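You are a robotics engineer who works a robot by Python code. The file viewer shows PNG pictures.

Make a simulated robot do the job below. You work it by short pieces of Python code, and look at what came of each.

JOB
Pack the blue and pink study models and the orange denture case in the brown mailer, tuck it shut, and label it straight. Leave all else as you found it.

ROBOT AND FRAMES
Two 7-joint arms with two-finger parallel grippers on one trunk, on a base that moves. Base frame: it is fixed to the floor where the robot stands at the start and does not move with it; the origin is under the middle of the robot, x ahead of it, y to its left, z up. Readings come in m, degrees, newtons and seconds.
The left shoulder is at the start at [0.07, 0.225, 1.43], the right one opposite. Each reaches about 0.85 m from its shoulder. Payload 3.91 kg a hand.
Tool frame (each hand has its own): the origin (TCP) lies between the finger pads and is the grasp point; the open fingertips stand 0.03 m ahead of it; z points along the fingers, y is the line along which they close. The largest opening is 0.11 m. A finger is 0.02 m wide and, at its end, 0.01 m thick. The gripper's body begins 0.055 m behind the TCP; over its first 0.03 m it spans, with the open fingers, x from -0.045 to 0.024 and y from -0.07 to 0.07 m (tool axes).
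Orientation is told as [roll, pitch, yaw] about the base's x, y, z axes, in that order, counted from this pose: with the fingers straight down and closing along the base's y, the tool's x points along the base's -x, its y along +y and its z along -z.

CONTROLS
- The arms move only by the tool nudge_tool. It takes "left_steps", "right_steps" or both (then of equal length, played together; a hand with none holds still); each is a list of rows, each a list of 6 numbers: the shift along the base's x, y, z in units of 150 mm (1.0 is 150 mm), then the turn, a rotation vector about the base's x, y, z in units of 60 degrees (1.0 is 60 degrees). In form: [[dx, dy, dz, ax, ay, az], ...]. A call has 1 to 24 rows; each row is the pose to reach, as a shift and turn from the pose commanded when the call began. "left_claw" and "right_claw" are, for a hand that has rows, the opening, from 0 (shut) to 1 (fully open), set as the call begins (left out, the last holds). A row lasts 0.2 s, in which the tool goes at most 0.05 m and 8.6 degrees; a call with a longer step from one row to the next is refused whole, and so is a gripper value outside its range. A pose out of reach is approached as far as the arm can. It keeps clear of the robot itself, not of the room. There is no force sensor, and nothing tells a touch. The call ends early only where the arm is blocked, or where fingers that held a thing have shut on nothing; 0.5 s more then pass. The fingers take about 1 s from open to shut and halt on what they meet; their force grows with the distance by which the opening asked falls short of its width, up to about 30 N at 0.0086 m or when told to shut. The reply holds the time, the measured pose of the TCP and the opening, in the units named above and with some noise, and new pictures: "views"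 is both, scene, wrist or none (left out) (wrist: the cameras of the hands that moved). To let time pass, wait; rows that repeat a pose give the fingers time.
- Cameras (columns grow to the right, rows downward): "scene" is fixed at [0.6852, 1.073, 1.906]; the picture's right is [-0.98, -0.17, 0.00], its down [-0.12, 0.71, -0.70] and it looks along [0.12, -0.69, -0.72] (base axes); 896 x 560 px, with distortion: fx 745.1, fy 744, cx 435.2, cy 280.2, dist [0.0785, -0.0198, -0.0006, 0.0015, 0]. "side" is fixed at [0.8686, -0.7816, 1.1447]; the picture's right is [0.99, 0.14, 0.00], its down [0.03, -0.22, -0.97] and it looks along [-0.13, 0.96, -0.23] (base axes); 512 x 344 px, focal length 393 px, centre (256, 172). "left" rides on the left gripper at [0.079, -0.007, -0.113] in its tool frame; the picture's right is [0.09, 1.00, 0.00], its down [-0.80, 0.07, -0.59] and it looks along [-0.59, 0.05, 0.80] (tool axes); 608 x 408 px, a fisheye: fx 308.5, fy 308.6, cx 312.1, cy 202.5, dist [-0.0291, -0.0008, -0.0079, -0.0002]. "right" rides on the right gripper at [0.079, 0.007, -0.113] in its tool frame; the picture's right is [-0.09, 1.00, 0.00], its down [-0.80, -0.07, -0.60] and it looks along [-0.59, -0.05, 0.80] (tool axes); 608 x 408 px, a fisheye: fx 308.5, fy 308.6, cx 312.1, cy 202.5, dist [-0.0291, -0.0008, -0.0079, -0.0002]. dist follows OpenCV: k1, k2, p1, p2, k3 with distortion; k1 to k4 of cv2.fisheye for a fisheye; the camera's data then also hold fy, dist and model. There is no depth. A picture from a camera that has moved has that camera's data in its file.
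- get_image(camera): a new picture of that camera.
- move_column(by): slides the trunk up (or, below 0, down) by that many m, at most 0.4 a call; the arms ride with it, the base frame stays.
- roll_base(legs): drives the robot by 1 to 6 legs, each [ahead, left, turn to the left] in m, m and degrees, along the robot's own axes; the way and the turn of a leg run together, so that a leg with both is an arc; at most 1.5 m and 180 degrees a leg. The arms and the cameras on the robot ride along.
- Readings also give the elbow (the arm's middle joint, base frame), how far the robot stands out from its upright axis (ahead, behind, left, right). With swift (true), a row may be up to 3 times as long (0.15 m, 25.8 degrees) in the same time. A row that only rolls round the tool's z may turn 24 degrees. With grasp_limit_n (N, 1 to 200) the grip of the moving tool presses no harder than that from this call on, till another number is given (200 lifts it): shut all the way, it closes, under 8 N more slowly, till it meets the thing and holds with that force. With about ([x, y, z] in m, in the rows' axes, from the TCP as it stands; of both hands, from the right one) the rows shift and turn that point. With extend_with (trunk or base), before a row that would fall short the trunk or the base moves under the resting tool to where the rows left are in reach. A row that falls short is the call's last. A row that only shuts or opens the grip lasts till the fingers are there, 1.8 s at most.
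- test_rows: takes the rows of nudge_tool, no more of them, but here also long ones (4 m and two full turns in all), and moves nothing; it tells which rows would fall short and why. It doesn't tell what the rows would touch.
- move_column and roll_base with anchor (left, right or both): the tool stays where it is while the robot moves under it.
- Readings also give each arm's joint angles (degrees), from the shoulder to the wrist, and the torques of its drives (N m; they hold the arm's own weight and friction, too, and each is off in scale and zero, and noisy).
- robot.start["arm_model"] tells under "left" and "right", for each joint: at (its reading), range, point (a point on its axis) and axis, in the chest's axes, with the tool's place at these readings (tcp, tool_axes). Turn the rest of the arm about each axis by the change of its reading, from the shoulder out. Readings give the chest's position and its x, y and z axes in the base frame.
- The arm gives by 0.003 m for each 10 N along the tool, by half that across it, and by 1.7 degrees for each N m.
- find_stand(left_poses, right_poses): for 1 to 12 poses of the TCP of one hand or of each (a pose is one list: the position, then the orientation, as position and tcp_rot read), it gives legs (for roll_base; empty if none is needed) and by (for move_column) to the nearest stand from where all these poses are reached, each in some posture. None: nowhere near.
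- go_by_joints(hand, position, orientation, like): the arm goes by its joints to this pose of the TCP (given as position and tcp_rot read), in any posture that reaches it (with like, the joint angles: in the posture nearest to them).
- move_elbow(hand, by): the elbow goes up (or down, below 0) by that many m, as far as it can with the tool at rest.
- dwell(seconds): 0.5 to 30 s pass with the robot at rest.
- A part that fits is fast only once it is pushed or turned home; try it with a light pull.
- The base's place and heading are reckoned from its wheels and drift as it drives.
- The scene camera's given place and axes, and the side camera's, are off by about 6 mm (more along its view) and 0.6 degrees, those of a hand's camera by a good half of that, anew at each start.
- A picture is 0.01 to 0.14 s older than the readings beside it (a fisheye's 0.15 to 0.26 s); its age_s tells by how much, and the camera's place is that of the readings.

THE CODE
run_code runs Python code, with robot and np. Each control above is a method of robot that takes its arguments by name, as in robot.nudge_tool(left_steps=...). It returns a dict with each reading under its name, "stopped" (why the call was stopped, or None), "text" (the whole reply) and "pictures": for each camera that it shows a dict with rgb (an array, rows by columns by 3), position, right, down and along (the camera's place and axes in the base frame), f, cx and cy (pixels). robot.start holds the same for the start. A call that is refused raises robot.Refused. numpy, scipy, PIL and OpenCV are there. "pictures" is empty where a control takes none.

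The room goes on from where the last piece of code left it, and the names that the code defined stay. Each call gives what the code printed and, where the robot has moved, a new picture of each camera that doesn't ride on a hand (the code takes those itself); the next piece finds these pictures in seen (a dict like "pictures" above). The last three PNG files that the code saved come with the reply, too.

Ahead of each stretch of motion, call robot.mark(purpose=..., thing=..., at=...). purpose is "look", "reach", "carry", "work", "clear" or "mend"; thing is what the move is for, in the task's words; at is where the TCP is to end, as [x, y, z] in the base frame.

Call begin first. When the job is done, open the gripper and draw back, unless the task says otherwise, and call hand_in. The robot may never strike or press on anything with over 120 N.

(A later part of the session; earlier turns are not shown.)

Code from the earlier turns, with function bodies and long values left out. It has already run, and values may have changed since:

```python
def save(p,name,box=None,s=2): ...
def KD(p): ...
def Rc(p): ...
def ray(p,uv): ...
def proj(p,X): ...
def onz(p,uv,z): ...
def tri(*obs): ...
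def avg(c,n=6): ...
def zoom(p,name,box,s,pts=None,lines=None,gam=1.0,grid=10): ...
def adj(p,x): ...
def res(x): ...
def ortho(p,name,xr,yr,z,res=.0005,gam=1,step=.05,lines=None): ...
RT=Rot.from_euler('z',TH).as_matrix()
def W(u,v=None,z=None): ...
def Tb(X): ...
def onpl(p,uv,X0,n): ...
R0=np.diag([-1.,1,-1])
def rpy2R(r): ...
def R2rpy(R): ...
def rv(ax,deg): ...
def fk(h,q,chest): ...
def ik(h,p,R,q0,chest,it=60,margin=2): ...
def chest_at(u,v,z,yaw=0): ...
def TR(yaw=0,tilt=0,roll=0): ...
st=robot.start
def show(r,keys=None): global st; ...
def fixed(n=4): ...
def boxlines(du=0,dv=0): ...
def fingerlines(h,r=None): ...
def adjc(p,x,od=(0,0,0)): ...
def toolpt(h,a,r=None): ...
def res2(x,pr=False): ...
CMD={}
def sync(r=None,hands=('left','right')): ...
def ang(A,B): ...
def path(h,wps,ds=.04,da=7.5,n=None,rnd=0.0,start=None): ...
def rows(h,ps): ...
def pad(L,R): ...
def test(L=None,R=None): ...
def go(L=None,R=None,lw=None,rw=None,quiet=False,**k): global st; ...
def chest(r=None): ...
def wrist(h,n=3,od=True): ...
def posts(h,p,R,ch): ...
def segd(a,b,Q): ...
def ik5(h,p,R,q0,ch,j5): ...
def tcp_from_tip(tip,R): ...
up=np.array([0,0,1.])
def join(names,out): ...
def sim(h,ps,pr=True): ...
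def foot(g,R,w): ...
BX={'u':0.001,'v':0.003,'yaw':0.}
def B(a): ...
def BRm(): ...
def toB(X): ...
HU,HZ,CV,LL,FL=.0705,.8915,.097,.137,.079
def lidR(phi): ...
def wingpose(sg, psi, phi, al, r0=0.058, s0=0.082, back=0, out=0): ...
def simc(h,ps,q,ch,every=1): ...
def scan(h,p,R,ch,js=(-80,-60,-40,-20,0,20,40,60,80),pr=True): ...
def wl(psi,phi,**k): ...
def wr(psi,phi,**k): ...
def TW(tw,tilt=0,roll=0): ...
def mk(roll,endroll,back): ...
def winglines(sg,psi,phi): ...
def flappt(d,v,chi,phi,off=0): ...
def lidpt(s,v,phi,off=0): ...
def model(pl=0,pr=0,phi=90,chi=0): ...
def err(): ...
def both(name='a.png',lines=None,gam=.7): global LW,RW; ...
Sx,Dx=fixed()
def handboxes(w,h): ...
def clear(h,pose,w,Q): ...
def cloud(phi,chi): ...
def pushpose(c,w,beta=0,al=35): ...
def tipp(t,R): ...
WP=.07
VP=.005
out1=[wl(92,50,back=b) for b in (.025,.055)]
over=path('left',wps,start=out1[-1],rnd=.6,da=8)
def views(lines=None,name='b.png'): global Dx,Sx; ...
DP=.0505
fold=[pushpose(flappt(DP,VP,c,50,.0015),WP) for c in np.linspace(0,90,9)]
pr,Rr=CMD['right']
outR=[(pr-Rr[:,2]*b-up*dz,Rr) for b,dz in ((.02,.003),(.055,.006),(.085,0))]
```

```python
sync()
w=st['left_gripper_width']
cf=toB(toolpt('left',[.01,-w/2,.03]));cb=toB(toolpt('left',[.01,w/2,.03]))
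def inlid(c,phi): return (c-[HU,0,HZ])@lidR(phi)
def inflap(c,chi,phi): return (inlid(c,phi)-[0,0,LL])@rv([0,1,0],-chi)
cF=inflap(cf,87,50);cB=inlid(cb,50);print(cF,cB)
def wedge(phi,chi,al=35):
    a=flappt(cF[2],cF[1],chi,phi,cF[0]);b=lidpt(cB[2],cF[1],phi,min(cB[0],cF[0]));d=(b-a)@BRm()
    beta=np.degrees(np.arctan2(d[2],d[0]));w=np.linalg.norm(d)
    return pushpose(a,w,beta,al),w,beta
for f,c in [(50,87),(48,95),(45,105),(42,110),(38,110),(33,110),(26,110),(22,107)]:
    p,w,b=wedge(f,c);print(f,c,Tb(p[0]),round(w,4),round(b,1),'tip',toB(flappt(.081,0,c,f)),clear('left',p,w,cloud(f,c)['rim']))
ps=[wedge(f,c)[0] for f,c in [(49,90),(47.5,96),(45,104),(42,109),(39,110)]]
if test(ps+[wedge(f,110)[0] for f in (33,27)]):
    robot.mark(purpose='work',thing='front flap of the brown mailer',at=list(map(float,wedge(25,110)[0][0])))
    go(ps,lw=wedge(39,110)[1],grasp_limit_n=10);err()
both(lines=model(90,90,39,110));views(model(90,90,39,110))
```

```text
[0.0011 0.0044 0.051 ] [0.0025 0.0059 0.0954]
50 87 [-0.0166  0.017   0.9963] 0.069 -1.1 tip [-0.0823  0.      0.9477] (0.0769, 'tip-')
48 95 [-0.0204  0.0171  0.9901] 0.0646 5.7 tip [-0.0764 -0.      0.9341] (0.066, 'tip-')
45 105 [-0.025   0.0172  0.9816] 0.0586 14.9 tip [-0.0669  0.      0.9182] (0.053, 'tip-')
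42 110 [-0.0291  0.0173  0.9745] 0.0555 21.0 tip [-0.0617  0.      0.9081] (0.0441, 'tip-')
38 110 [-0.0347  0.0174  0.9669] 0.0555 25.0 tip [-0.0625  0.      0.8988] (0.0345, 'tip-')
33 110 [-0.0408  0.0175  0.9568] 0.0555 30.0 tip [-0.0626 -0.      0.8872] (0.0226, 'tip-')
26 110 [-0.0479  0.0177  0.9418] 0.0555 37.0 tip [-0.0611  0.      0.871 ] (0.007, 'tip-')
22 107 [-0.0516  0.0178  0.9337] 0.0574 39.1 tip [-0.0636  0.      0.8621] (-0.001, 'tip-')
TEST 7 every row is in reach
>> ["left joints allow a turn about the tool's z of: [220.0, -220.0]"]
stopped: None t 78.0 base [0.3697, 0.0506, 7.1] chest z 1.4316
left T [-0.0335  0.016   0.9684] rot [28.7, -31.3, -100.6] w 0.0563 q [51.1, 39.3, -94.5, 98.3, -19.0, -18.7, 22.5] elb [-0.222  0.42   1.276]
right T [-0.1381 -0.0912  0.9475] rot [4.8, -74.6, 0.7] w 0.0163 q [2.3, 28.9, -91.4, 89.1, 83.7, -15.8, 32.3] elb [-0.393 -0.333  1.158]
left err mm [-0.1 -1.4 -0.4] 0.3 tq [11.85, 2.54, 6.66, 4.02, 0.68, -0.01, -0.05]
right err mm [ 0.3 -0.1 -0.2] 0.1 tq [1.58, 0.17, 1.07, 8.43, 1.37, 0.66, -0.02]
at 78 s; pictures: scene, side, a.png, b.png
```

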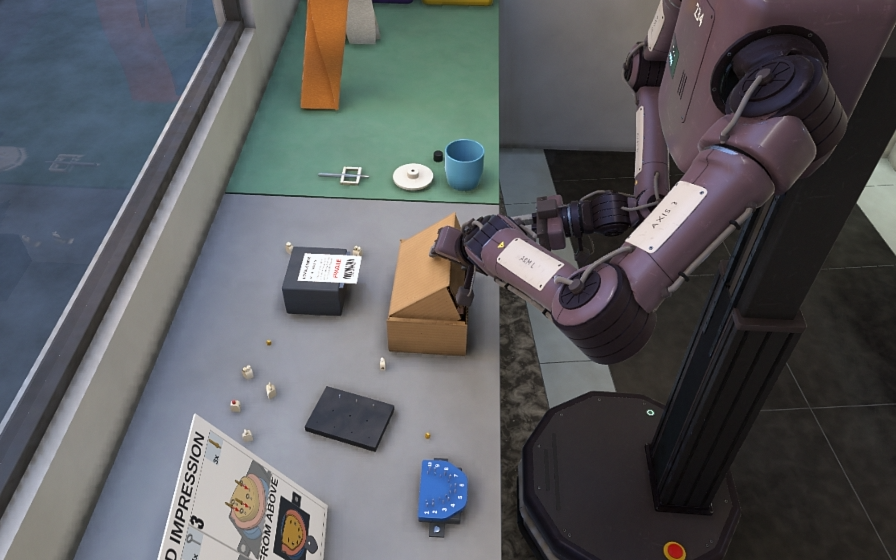

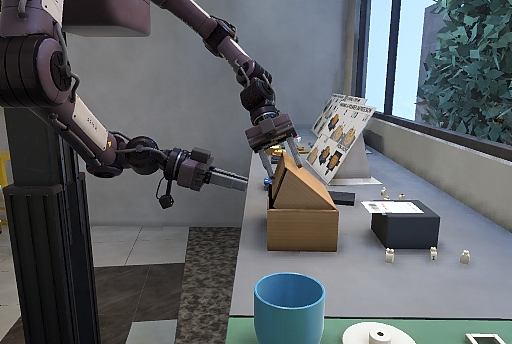

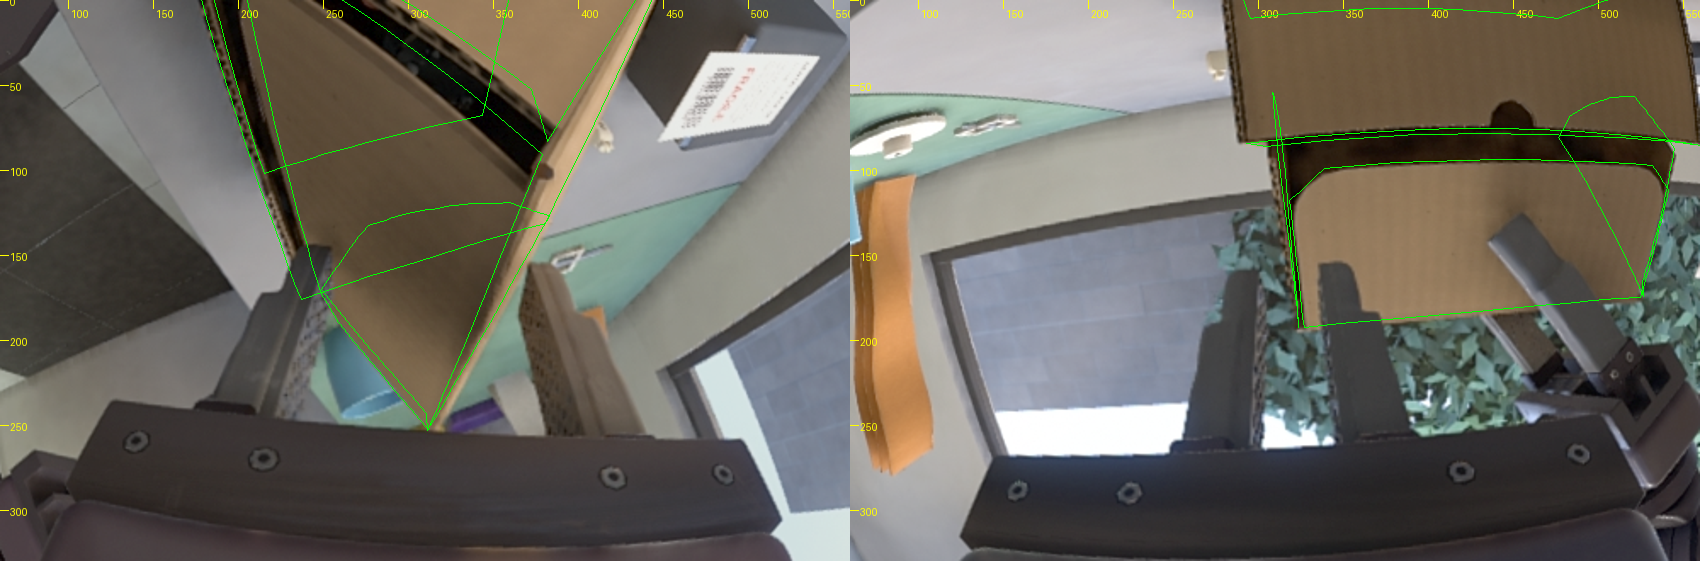

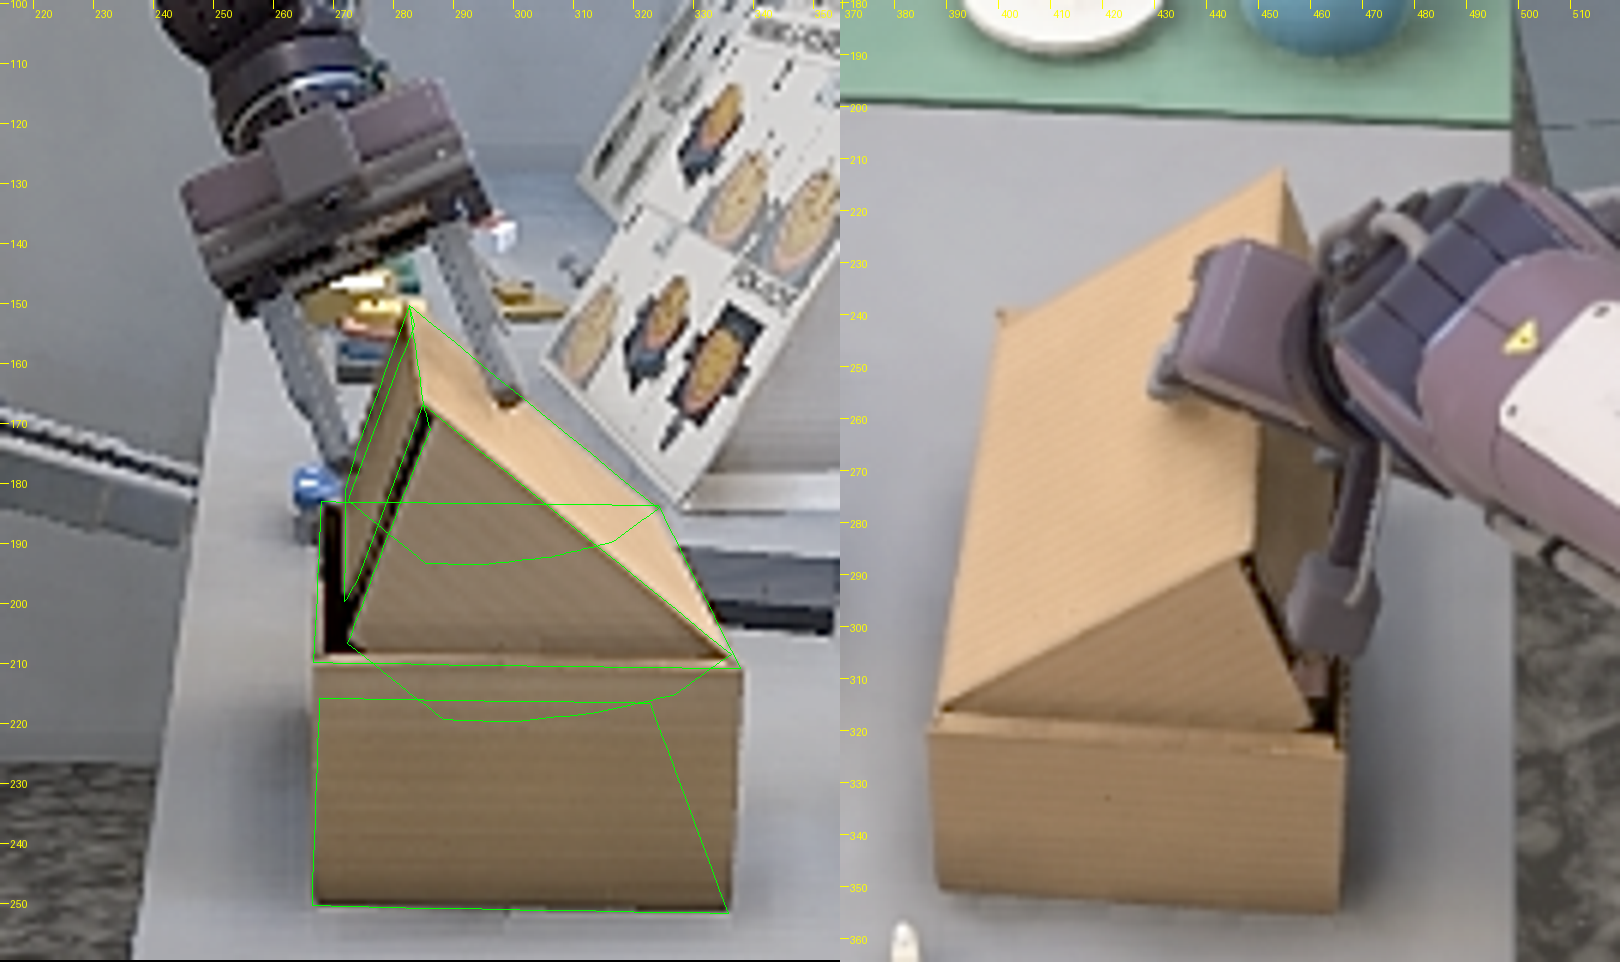

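```python
wq=st['left_gripper_width']
def lidpush(phi,beta,s=None,al=35):
    R=BRm()@rv([0,1,0],-beta)@rv([0,0,1],-90)@rv([0,1,0],-al)@R0
    return lidpt(s or cB[2],cF[1],phi,.0012)-R@np.array([.01,wq/2,.03]),R
ps=[wedge(f,110)[0] for f in (36,33,30,27)]+[lidpush(f,b) for f,b in [(25,29),(22,22),(18,15)]]
print([clear('left',p,wq,cloud(20,100)['rim']) for p in ps])
if test(ps): go(ps);err()
both(lines=model(90,90,18,101));views(model(90,90,18,101))
```

```text
[(0.0295, 'tip-'), (0.0223, 'tip-'), (0.0152, 'tip-'), (0.0085, 'tip-'), (0.0109, 'tip-'), (0.0152, 'tip-'), (0.0176, 'tip-')]
TEST 7 every row is in reach
>> ["left joints allow a turn about the tool's z of: [230.0, -210.0]"]
stopped: None t 79.9 base [0.3697, 0.0506, 7.1] chest z 1.4317
left T [-0.0464  0.0164  0.943 ] rot [19.0, -33.2, -94.9] w 0.0553 q [50.6, 36.7, -94.0, 93.7, -25.3, -14.1, 28.3] elb [-0.215  0.408  1.27 ]
right T [-0.138  -0.0911  0.9476] rot [4.8, -74.6, 0.7] w 0.0163 q [2.3, 28.9, -91.5, 89.1, 83.8, -15.8, 32.3] elb [-0.393 -0.333  1.158]
left err mm [ 1.2 -1.3 -1.1] 1.0 tq [11.76, 0.48, 6.22, 4.15, 0.16, 0.16, 0.1]
right err mm [ 0.4 -0.  -0.1] 0.1 tq [1.1, 0.56, 0.97, 8.87, 1.41, 0.66, 0.02]
at 80 s; pictures: scene, side, a.png, b.png
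```

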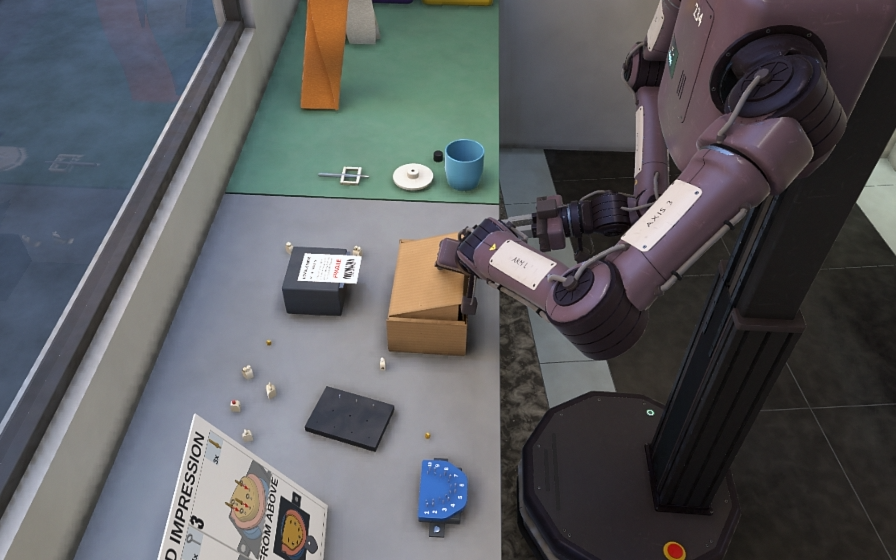

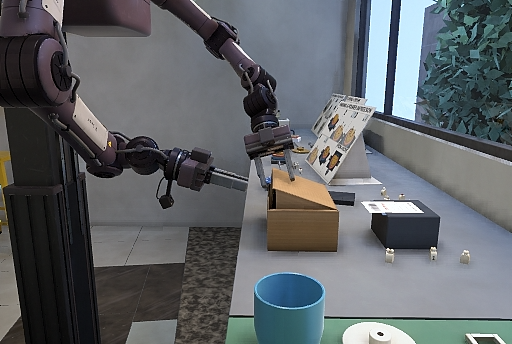

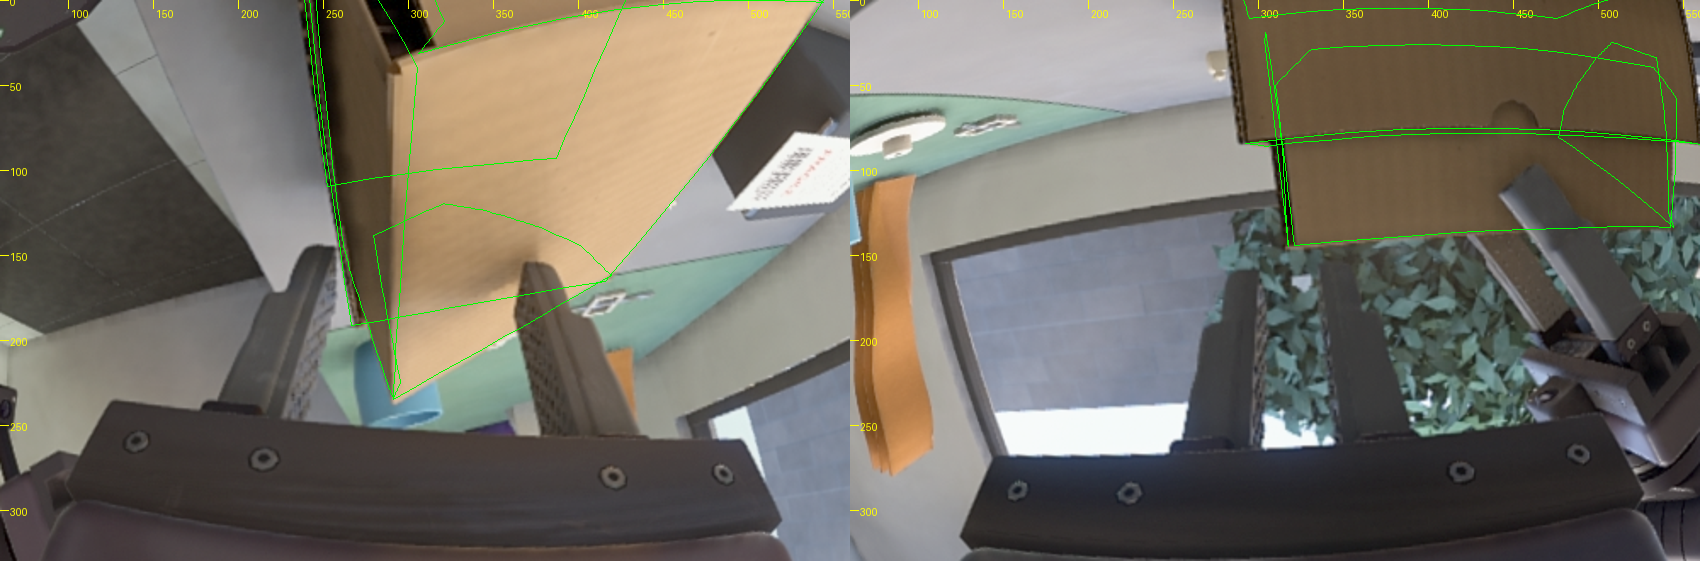

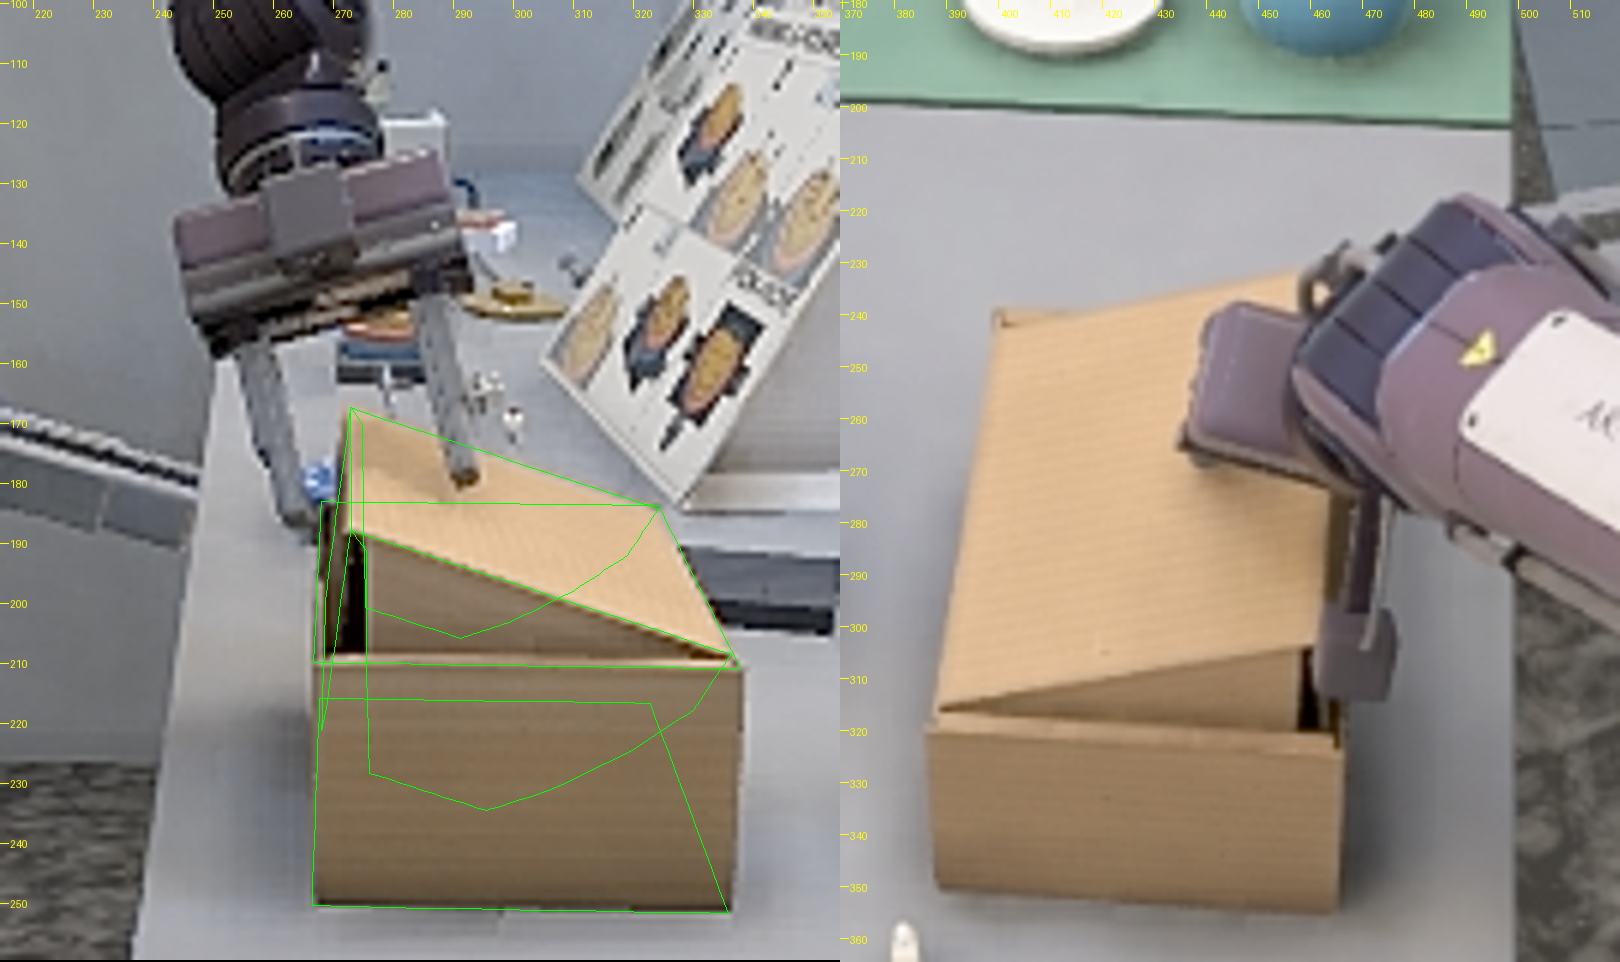

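```python
ps=[lidpush(f,b) for f,b in [(14,8),(9,2),(5,0),(2,0),(0,0),(-1,0)]]
print([clear('left',p,wq,cloud(20,100)['rim']) for p in ps])
robot.mark(purpose='work',thing='lid of the brown mailer',at=list(map(float,ps[-1][0])))
if test(ps): go(ps);err()
print(toB(toolpt('left',[.01,wq/2,.03])))
both(lines=model(90,90,0,90)[:2]);views()
```

```text
[(0.0188, 'tip-'), (0.0175, 'tip-'), (0.0141, 'tip-'), (0.011, 'tip-'), (0.0096, 'tip-'), (0.0093, 'tip-')]
TEST 6 every row is in reach
>> ["left joints allow a turn about the tool's z of: [240.0, -190.0]", 'stopped in row 3 (left hand): the held thing left the tool; the commanded pose is now the measured one']
stopped: stopped in row 3 (left hand): the held thing left the tool; the commanded pose is now the measured one t 80.7 base [0.3696, 0.0506, 7.1] chest z 1.4317
left T [-0.0455  0.0165  0.9334] rot [2.1, -34.9, -85.5] w 0.0553 q [52.8, 31.4, -91.2, 83.9, -39.1, -2.9, 37.0] elb [-0.2    0.384  1.269]
right T [-0.136  -0.0907  0.9478] rot [4.7, -74.6, 0.7] w 0.0163 q [2.3, 28.9, -91.4, 89.1, 83.8, -15.8, 32.3] elb [-0.393 -0.333  1.158]
left err mm [0. 0. 0.] 0.0 tq [12.34, 0.75, 6.86, 4.08, 0.26, 0.24, 0.05]
right err mm [2.4 0.4 0.1] 0.2 tq [1.09, 0.56, 1.1, 9.09, 1.45, 0.67, 0.0]
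[-0.0237  0.0035  0.9039]
at 81 s; pictures: scene, side, a.png, b.png
```

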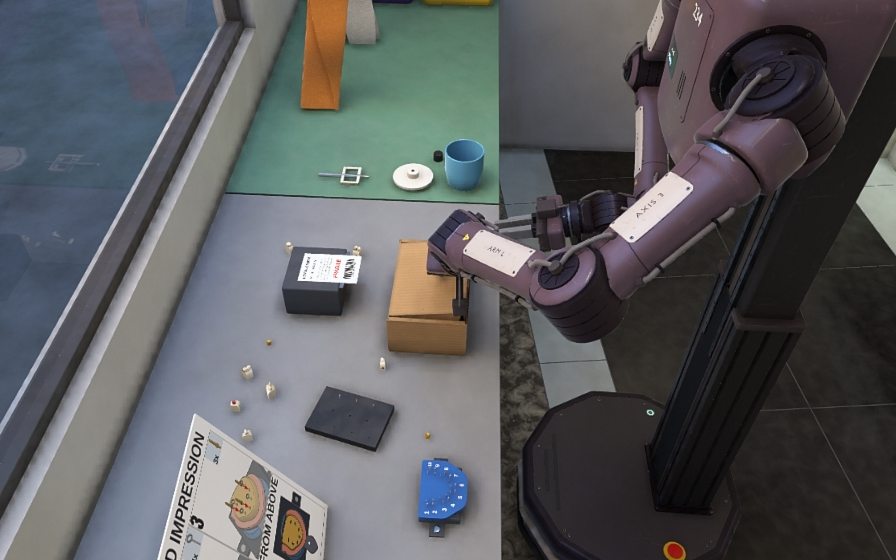

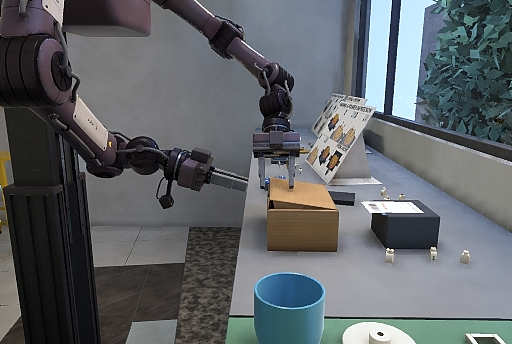

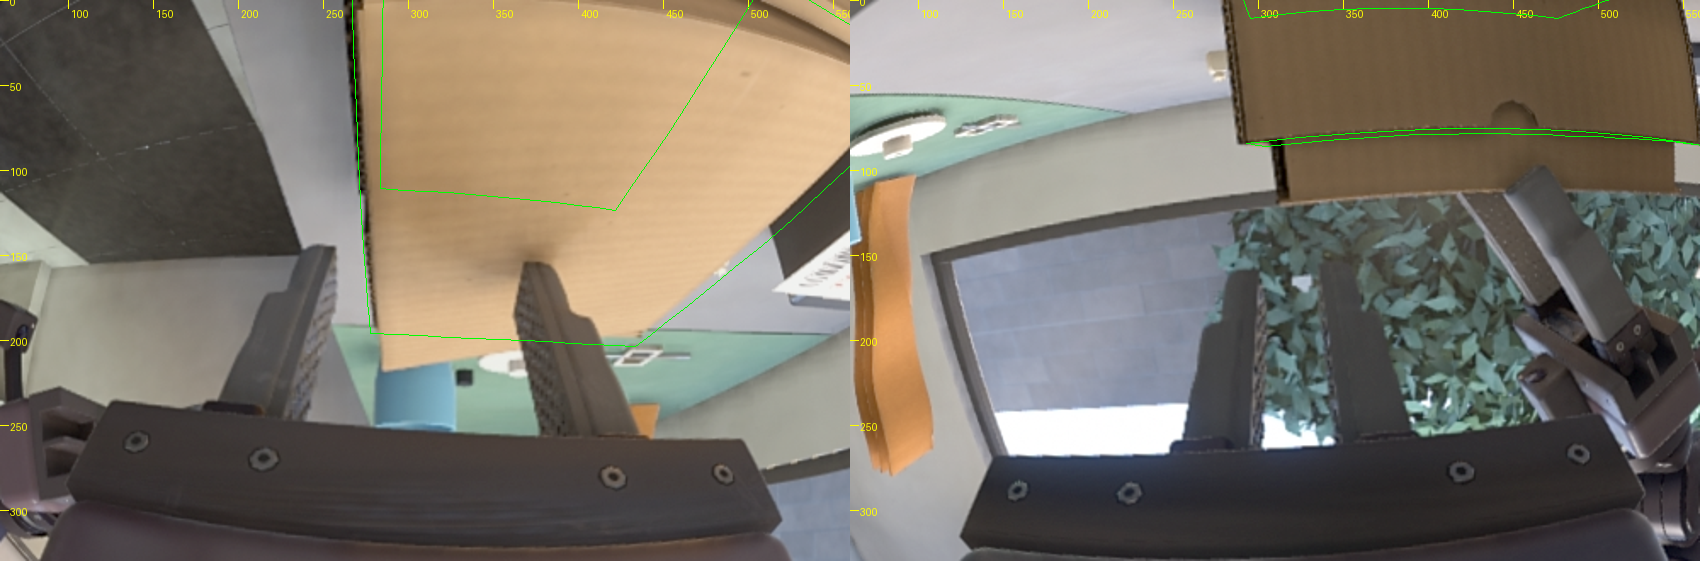

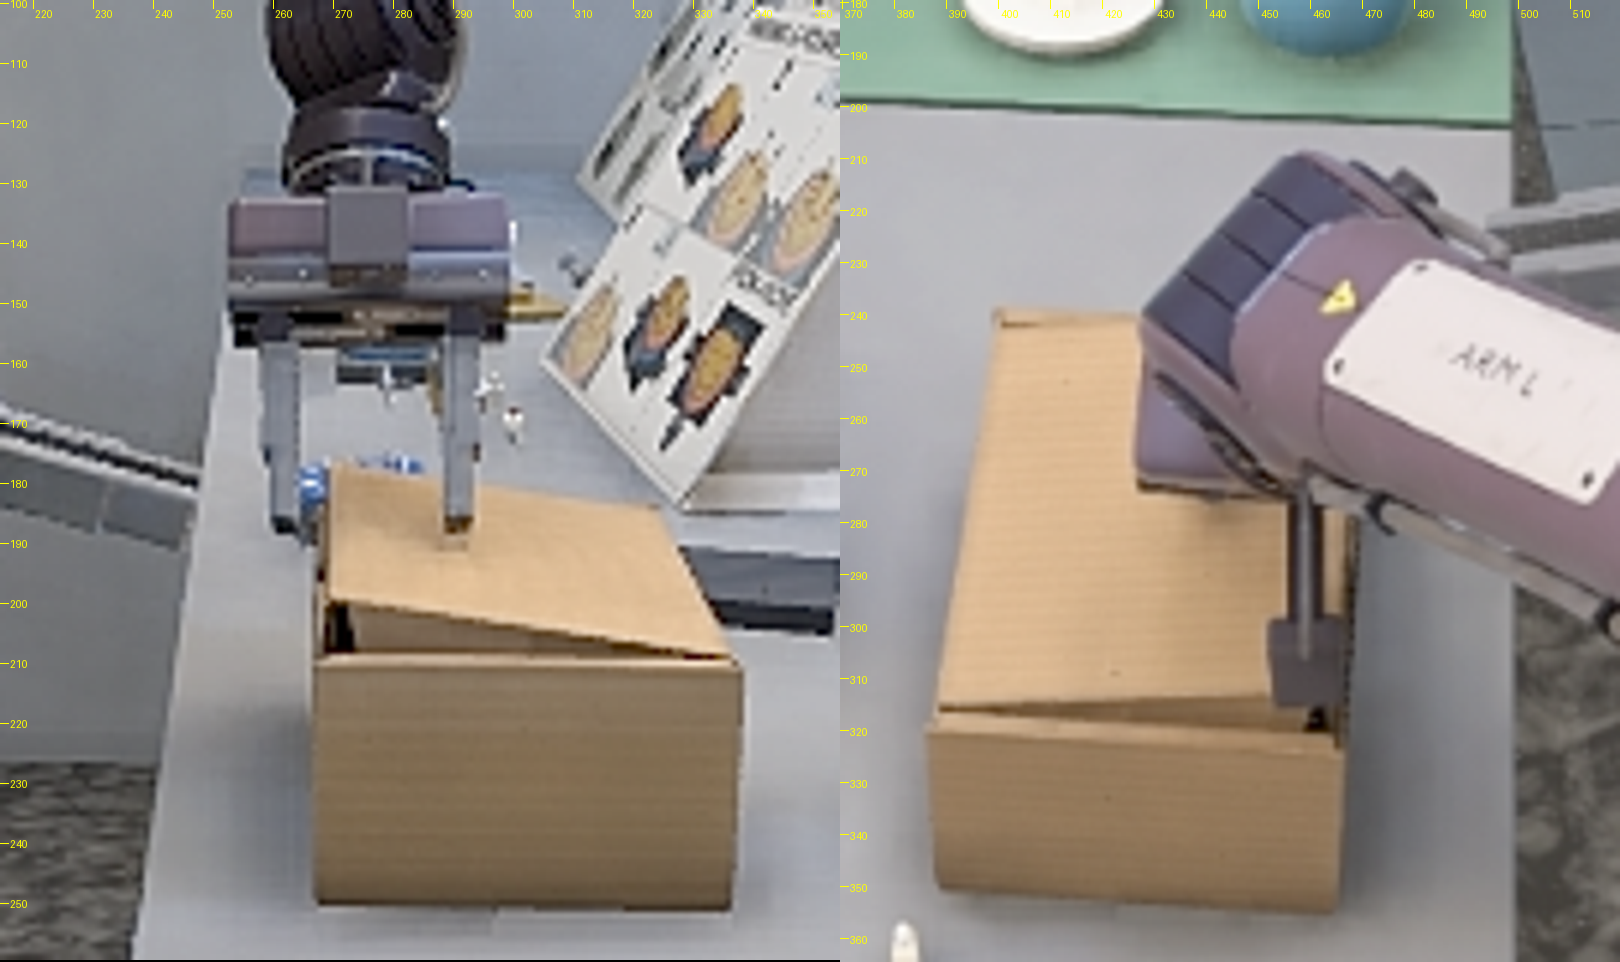

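```python
ps=[lidpush(f,0) for f in (3.5,1,-.5,-1.3)]
go(ps);err()
print(toB(toolpt('left',[.01,wq/2,.03])))
both(lines=model(90,90,0,90)[:2]);views()
```

```text
>> ["left joints allow a turn about the tool's z of: [240.0, -190.0]"]
stopped: None t 81.7 base [0.3696, 0.0506, 7.1] chest z 1.4317
left T [-0.0464  0.0188  0.9234] rot [0.2, -35.2, -85.0] w 0.055 q [52.2, 30.0, -91.5, 80.6, -39.5, -0.6, 36.0] elb [-0.196  0.379  1.268]
right T [-0.1378 -0.0906  0.9468] rot [4.7, -74.5, 0.8] w 0.0163 q [2.3, 28.9, -91.4, 89.1, 83.8, -15.8, 32.3] elb [-0.393 -0.333  1.158]
left err mm [-0.6  1.2  2.6] 0.4 tq [13.0, 0.23, 6.76, 3.63, 0.49, 0.16, 0.02]
right err mm [ 0.6  0.4 -0.9] 0.1 tq [1.88, 0.31, 1.09, 8.51, 1.26, 0.57, 0.01]
[-0.0256  0.0054  0.8932]
at 82 s; pictures: scene, side, a.png, b.png
```

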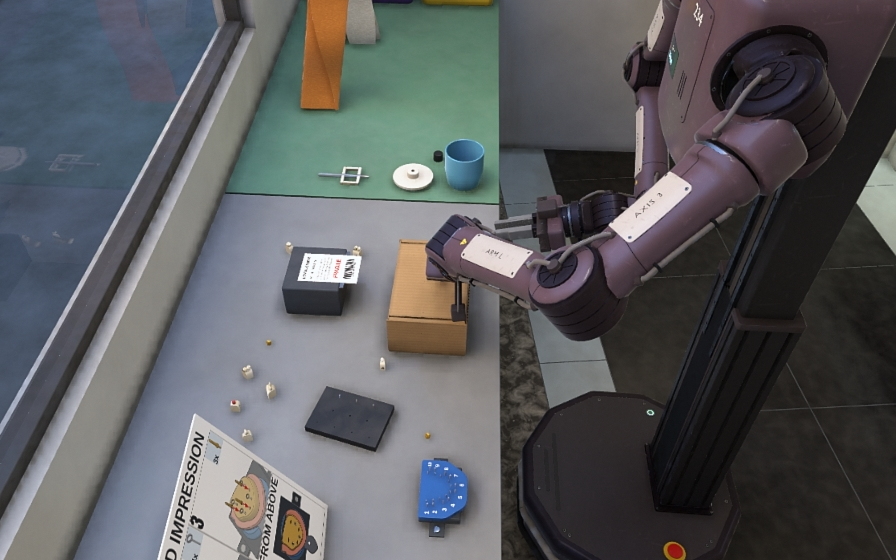

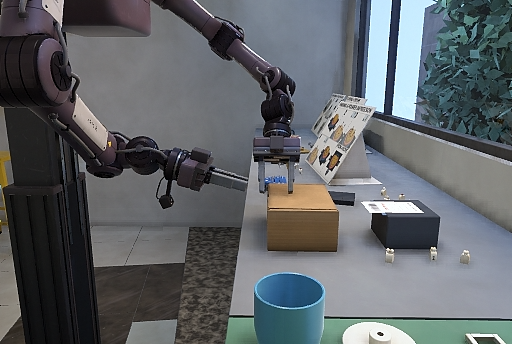

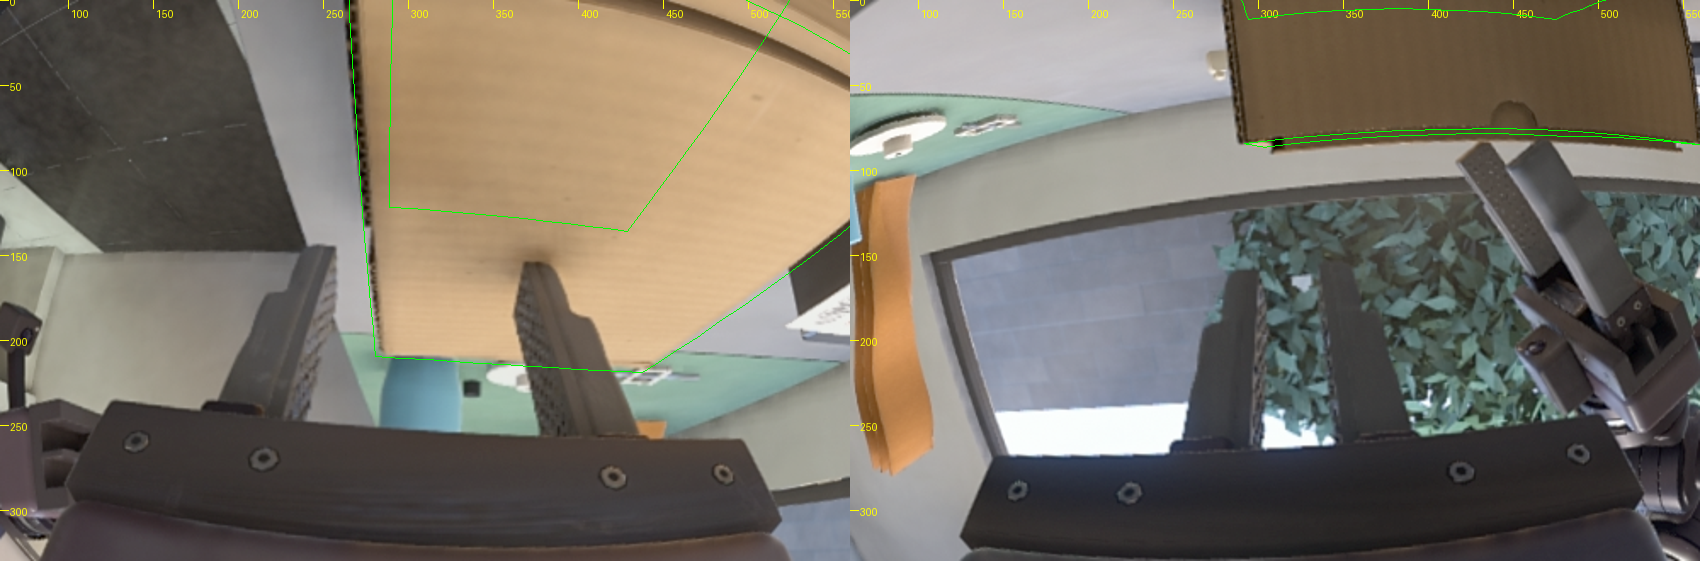

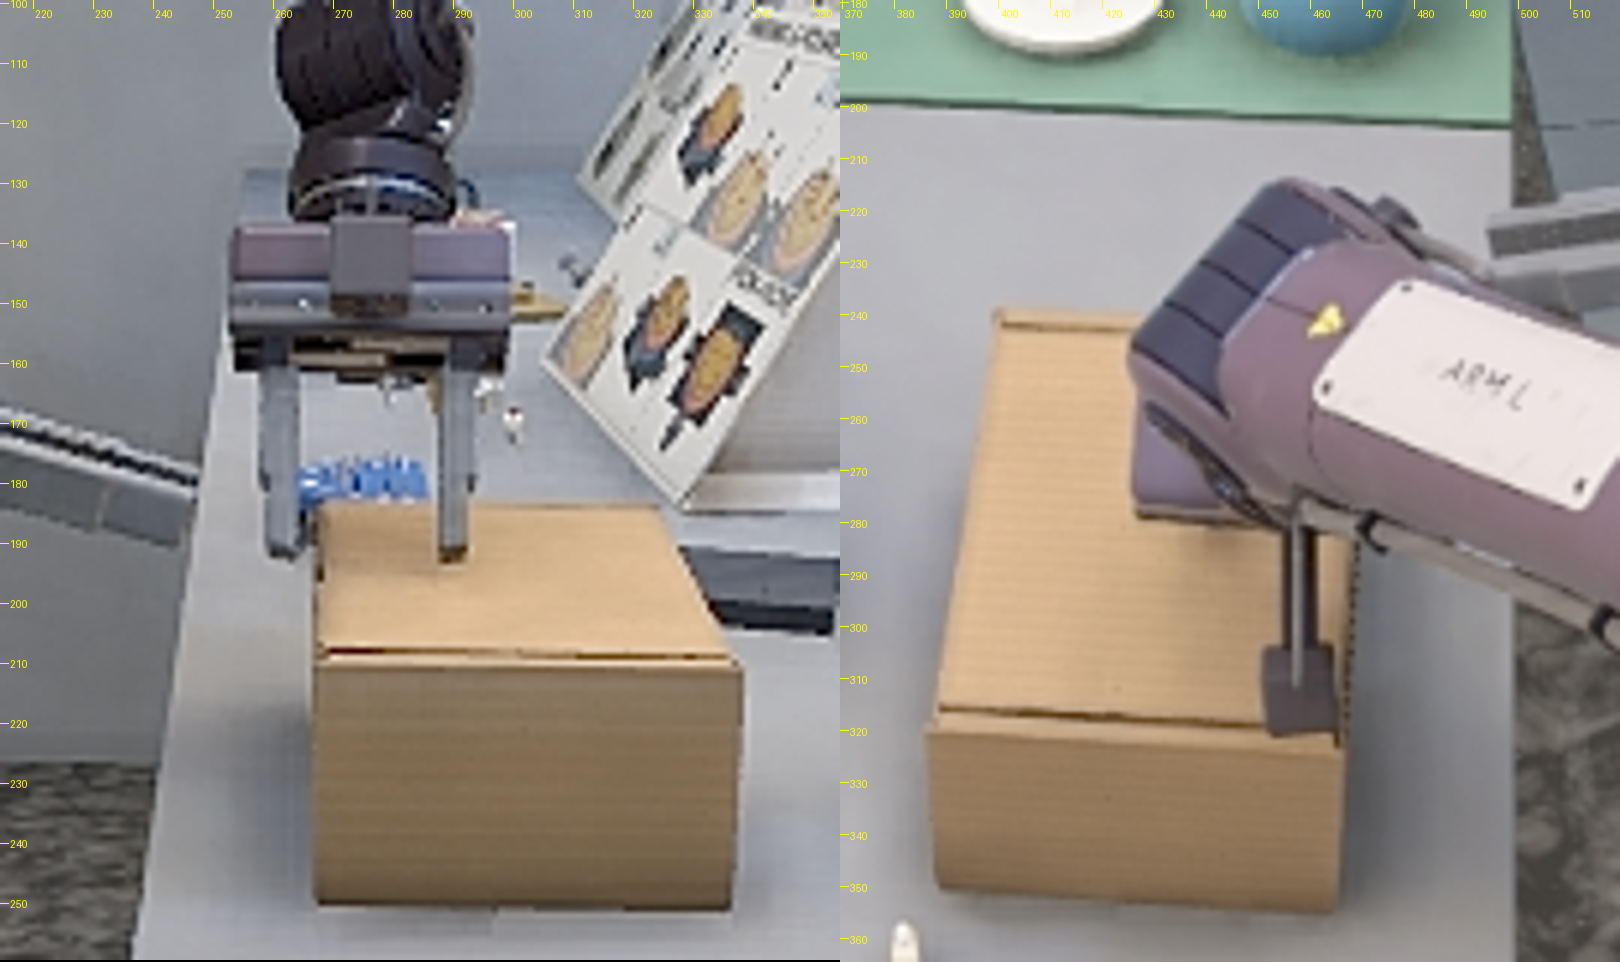

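```python
def RL(dip=0,roll=0,yaw=0,F=None):
    "left hand pointing to -v, camera toward +u; dip: fingers point down; roll: far (+u) side goes down"
    base=np.array([[1,0,0],[0,0,1],[0,-1,0.]]).T
    return (RT if F is None else F)@rv([0,0,1],yaw)@rv([0,1,0],roll)@rv([1,0,0],dip)@base
print(RL(4)[:,2]@RT,np.linalg.det(RL(4)))
gl=(tcp_from_tip(W(.162,-.011,.875),RL(3)),RL(3));pl_=(tcp_from_tip(W(-.04,.028,.912),RL(3,11)),RL(3,11))
for stand in [(-.28,.06,1.43),(-.30,.10,1.35),(-.33,.10,1.28),(-.25,.14,1.43)]:
    ch=chest_at(*stand);print(stand)
    for n,p in (('pick',gl),('place',pl_)):
        print('  ',n)
        for j5 in (-75,-60,-45,-30,-15,0):
            q,e,pts=ik5('left',p[0],p[1],[45,25,-80,60,j5,30,100],ch,j5)
            if e<.001: print('    ',q.round(0),'elb',Tb(pts[3]).round(3),'j5',Tb(pts[4]).round(3))
```

```text
[ 0.     -0.9976 -0.0698] 0.9999999999999998
(-0.28, 0.06, 1.43)
   pick
   place
     [  -4.   26.  -40.   70.  -60.   35. -101.] elb [-0.211  0.405  1.155] j5 [-0.021  0.307  0.966]
     [  1.  32. -53.  74. -45.  41. -91.] elb [-0.192  0.431  1.169] j5 [-0.027  0.301  0.975]
     [  7.  36. -66.  77. -30.  45. -81.] elb [-0.171  0.448  1.181] j5 [-0.036  0.298  0.979]
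     [ 13.  39. -79.  78. -15.  47. -70.] elb [-0.149  0.457  1.192] j5 [-0.046  0.296  0.98 ]
     [ 20.  40. -92.  79.   0.  48. -60.] elb [-0.126  0.46   1.201] j5 [-0.055  0.295  0.979]
(-0.3, 0.1, 1.35)
   pick
     [ 36.  10. -65.  39. -45.  50. -88.] elb [-0.047  0.358  1.113] j5 [0.16  0.254 0.947]
     [ 37.  13. -74.  45. -30.  53. -75.] elb [-0.046  0.375  1.117] j5 [0.146 0.251 0.946]
     [ 39.  15. -83.  48. -15.  54. -62.] elb [-0.042  0.385  1.122] j5 [0.133 0.25  0.942]
     [ 41.  16. -92.  49.   0.  55. -50.] elb [-0.036  0.388  1.128] j5 [0.122 0.25  0.935]
   place
     [-10.  24. -30.  90. -60.  21. -89.] elb [-0.261  0.438  1.074] j5 [-0.032  0.316  0.954]
     [ -4.  33. -44.  92. -45.  28. -81.] elb [-0.232  0.476  1.091] j5 [-0.036  0.312  0.962]
     [  4.  39. -59.  94. -30.  33. -72.] elb [-0.199  0.5    1.109] j5 [-0.042  0.309  0.967]
     [ 15.  43. -76.  95. -15.  35. -63.] elb [-0.164  0.514  1.127] j5 [-0.049  0.307  0.968]
     [ 26.  44. -92.  96.   0.  36. -55.] elb [-0.129  0.518  1.144] j5 [-0.055  0.307  0.966]
(-0.33, 0.1, 1.28)
   pick
     [ 37.  16. -59.  55. -45.  42. -79.] elb [-0.075  0.393  1.052] j5 [0.152 0.262 0.938]
     [ 40.  20. -71.  59. -30.  46. -66.] elb [-0.067  0.409  1.064] j5 [0.14  0.258 0.938]
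     [ 44.  22. -82.  61. -15.  48. -54.] elb [-0.058  0.418  1.077] j5 [0.129 0.256 0.934]
     [ 48.  23. -92.  62.   0.  49. -43.] elb [-0.047  0.421  1.09 ] j5 [0.121 0.256 0.927]
   place
     [-10.  26. -26. 102. -60.  17. -77.] elb [-0.286  0.448  1.008] j5 [-0.038  0.318  0.949]
     [ -3.  36. -40. 104. -45.  23. -70.] elb [-0.255  0.491  1.03 ] j5 [-0.042  0.315  0.956]
     [  7.  44. -55. 106. -30.  27. -62.] elb [-0.219  0.52   1.055] j5 [-0.047  0.313  0.96 ]
     [ 20.  48. -73. 107. -15.  30. -55.] elb [-0.181  0.536  1.082] j5 [-0.052  0.311  0.96 ]
     [ 34.  50. -93. 107.   0.  30. -47.] elb [-0.141  0.54   1.107] j5 [-0.057  0.311  0.959]
(-0.25, 0.14, 1.43)
   pick
     [ 32.  -7. -92.  13.   0.  68. -58.] elb [-0.021  0.31   1.18 ] j5 [0.125 0.234 0.947]
   place
     [  -9.   15.  -36.   69.  -60.   23. -106.] elb [-0.208  0.43   1.139] j5 [-0.024  0.315  0.953]
     [ -4.  22. -51.  73. -45.  32. -95.] elb [-0.184  0.463  1.147] j5 [-0.026  0.309  0.964]
     [  2.  27. -65.  76. -30.  36. -84.] elb [-0.158  0.484  1.156] j5 [-0.033  0.306  0.971]
     [  9.  30. -78.  78. -15.  39. -74.] elb [-0.13   0.496  1.165] j5 [-0.042  0.304  0.973]
     [ 16.  31. -92.  78.   0.  40. -63.] elb [-0.102  0.5    1.173] j5 [-0.05   0.303  0.972]
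at 82 s; pictures: none, as the robot has not moved
```

```python
base_now=Tb([*st['robot x, y, heading'][:2],0]);print(base_now)
for stand in [(-.195,.07,1.43),(-.195,.11,1.43)]:
    ch=chest_at(*stand);print(stand)
    for j5 in (-60,-45,-30,-15,0):
        q,e,pts=ik5('left',gl[0],gl[1],[25,15,-70,50,j5,50,-70],ch,j5)
        if e<.001: print('    ',q.round(0),'elb',Tb(pts[3]).round(3),'j5',Tb(pts[4]).round(3))
sh=RT@np.array([.28,.06,0])
seat=[lidpush(-2.5,0)]
lift=(CMD['left'][0]+.04*up,CMD['left'][1])
preL=(tcp_from_tip(W(.175,.06,.985),RL(25))-sh,RL(25))
pL=seat+path('left',[lift,preL],da=8.3,start=seat[0])
nearL=(gl[0]+RT[:,1]*.04-sh,gl[1])
pL2=path('left',[(nearL[0]+.04*up,gl[1]),nearL,(gl[0]-sh,gl[1])],start=preL)
waitR=(W(-.04,-.21,1.06),TR(0,28))
pR=path('right',[(W(-.11,-.16,1.0),TR(0,55)),waitR],rnd=.6)
simc('left',pL+pL2,st['left_joint angles'],chest(),3);simc('right',pR,st['right_joint angles'],chest(),2)
test(pL,pR);test(pL+pL2,pR)
Qc=np.vstack(list(cloud(0,90).values()));print([clear('left',p,.055,Qc) for p in pL])
```

```text
[-0.4784  0.0165  0.    ]
(-0.195, 0.07, 1.43)
     [  26.    6.  -60.   25.  -60.   53. -116.] elb [0.02  0.309 1.167] j5 [0.188 0.251 0.943]
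     [  24.   12.  -67.   37.  -45.   55. -101.] elb [0.007 0.339 1.164] j5 [0.173 0.249 0.949]
     [ 25.  16. -75.  43. -30.  56. -87.] elb [0.006 0.356 1.166] j5 [0.159 0.247 0.951]
     [ 26.  17. -83.  47. -15.  57. -74.] elb [0.009 0.366 1.17 ] j5 [0.145 0.246 0.949]
     [ 28.  18. -91.  48.   0.  58. -62.] elb [0.014 0.369 1.174] j5 [0.132 0.246 0.945]
(-0.195, 0.11, 1.43)
     [  30.   -4.  -63.   11.  -60.   57. -118.] elb [0.036 0.296 1.178] j5 [0.191 0.247 0.944]
     [  25.    6.  -66.   32.  -45.   53. -102.] elb [0.012 0.346 1.163] j5 [0.174 0.251 0.947]
     [ 25.  10. -74.  39. -30.  54. -88.] elb [0.009 0.366 1.163] j5 [0.16  0.249 0.95 ]
     [ 26.  12. -83.  43. -15.  55. -75.] elb [0.012 0.377 1.165] j5 [0.146 0.248 0.948]
     [ 28.  13. -91.  44.   0.  56. -62.] elb [0.017 0.38  1.169] j5 [0.133 0.248 0.943]
left 0 [-0.046  0.018  0.919] [ 52.  29. -92.  79. -40.   0.  36.] 0.0001 elb [-0.197  0.372  1.265]
left 3 [-0.055  0.019  0.967] [ 54.  37. -92.  92. -35.  -2.  26.] 0.0 elb [-0.208  0.408  1.285]
left 6 [-0.07   0.022  0.976] [ 53.  42. -96.  97. -23.   2.   3.] 0.0 elb [-0.225  0.431  1.29 ]
left 9 [-0.085  0.024  0.985] [  53.   46. -100.   98.  -14.    9.  -20.] 0.0 elb [-0.236  0.444  1.295]
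left 12 [-0.1    0.026  0.995] [  54.   47. -105.   97.   -8.   20.  -42.] 0.0 elb [-0.238  0.449  1.3  ]
left 15 [-0.114  0.008  0.943] [  41.   36. -103.   76.    7.   42.  -51.] 0.0001 elb [-0.248  0.404  1.238]
left 18 [-0.118 -0.041  0.877] [ 30.  15. -98.  44.  12.  58. -52.] 0.0 elb [-0.266  0.302  1.176]
right 0 [-0.129 -0.114  0.965] [  5.  37. -90. 101.  79. -24.  30.] 0.0001 elb [-0.387 -0.373  1.181]
right 2 [-0.108 -0.158  1.   ] [ 10.  53. -86. 119.  63. -42.  34.] 0.0 elb [-0.371 -0.437  1.24 ]
right 4 [-0.075 -0.185  1.03 ] [ 16.  67. -68. 127.  10. -58.  73.] 0.0 elb [-0.363 -0.477  1.306]
right 6 [-0.04 -0.21  1.06] [ 22.  60. -41. 121. -63. -50. 119.] 0.0 elb [-0.332 -0.46   1.286]
TEST 14 every row is in reach
TEST 19 every row is in reach
[(-0.0029, 'tip+'), (0.0333, 'tip+'), (0.0423, 'tip-'), (0.044, 'tip-'), (0.0457, 'tip-'), (0.0476, 'tip-'), (0.0492, 'tip-'), (0.0506, 'tip-'), (0.0523, 'tip-'), (0.0544, 'tip-'), (0.0571, 'tip-'), (0.0602, 'tip-'), (0.0638, 'tip-'), (0.0681, 'tip-')]
at 82 s; pictures: scene, side
```

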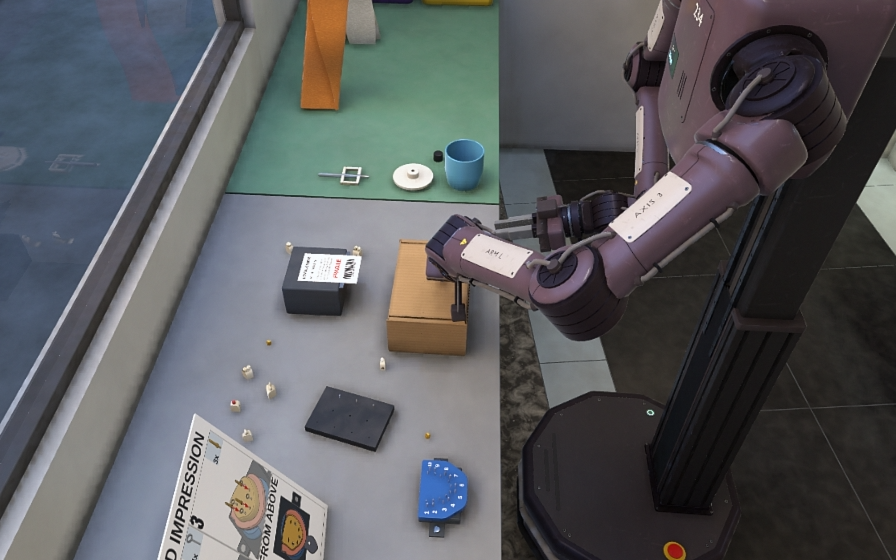

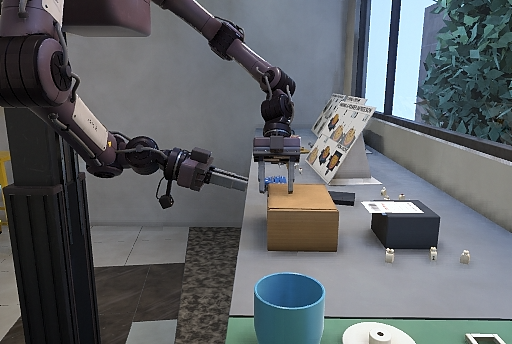

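```python
go(seat*2,quiet=True);err();print(toB(toolpt('left',[.01,wq/2,.03])))
Ra=wrist('right',od=False)
waitR=(W(-.06,-.17,1.04),TR(0,30))
pL=path('left',[lift,preL],da=8.3)
pR=path('right',[(W(-.11,-.14,.995),TR(0,55)),waitR],rnd=.6,n=9)
if test(pL,pR):
    robot.mark(purpose='reach',thing='label',at=list(map(float,gl[0])))
    go(pL[:2],pR[:2],quiet=True) if False else None
    go(pL,pR)
both(lines=model(90,90,0,90)[:2]);views()
zoom(Ra,'c.png',(270,40,570,120),5,gam=.6)
```

```text
>> ["left joints allow a turn about the tool's z of: [240.0, -190.0]"]
left err mm [0.  0.6 1.4] 0.4 tq [12.81, 0.01, 6.53, 3.55, 0.47, 0.29, -0.01]
right err mm [ 0.7  0.4 -0.9] 0.1 tq [1.42, 0.49, 1.07, 8.67, 1.32, 0.61, 0.01]
[-0.0247  0.0049  0.8901]
TEST 13 every row is in reach
>> ["left joints allow a turn about the tool's z of: [140.0, -260.0]", "right joints allow a turn about the tool's z of: [200.0, -310.0]"]
stopped: None t 85.3 base [0.3696, 0.0505, 7.1] chest z 1.4313
left T [-0.1044  0.0285  0.9988] rot [65.3, 0.4, -173.4] w 0.055 q [54.8, 47.7, -106.1, 98.3, -7.0, 22.4, -49.8] elb [-0.236  0.454  1.3  ]
right T [-0.0589 -0.1701  1.041 ] rot [-0.3, -30.0, 6.5] w 0.0163 q [-12.5, 32.6, -13.4, 125.1, -40.9, -70.3, 72.3] elb [-0.439 -0.364  1.178]
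at 85 s; pictures: scene, side, a.png, b.png, c.png
```

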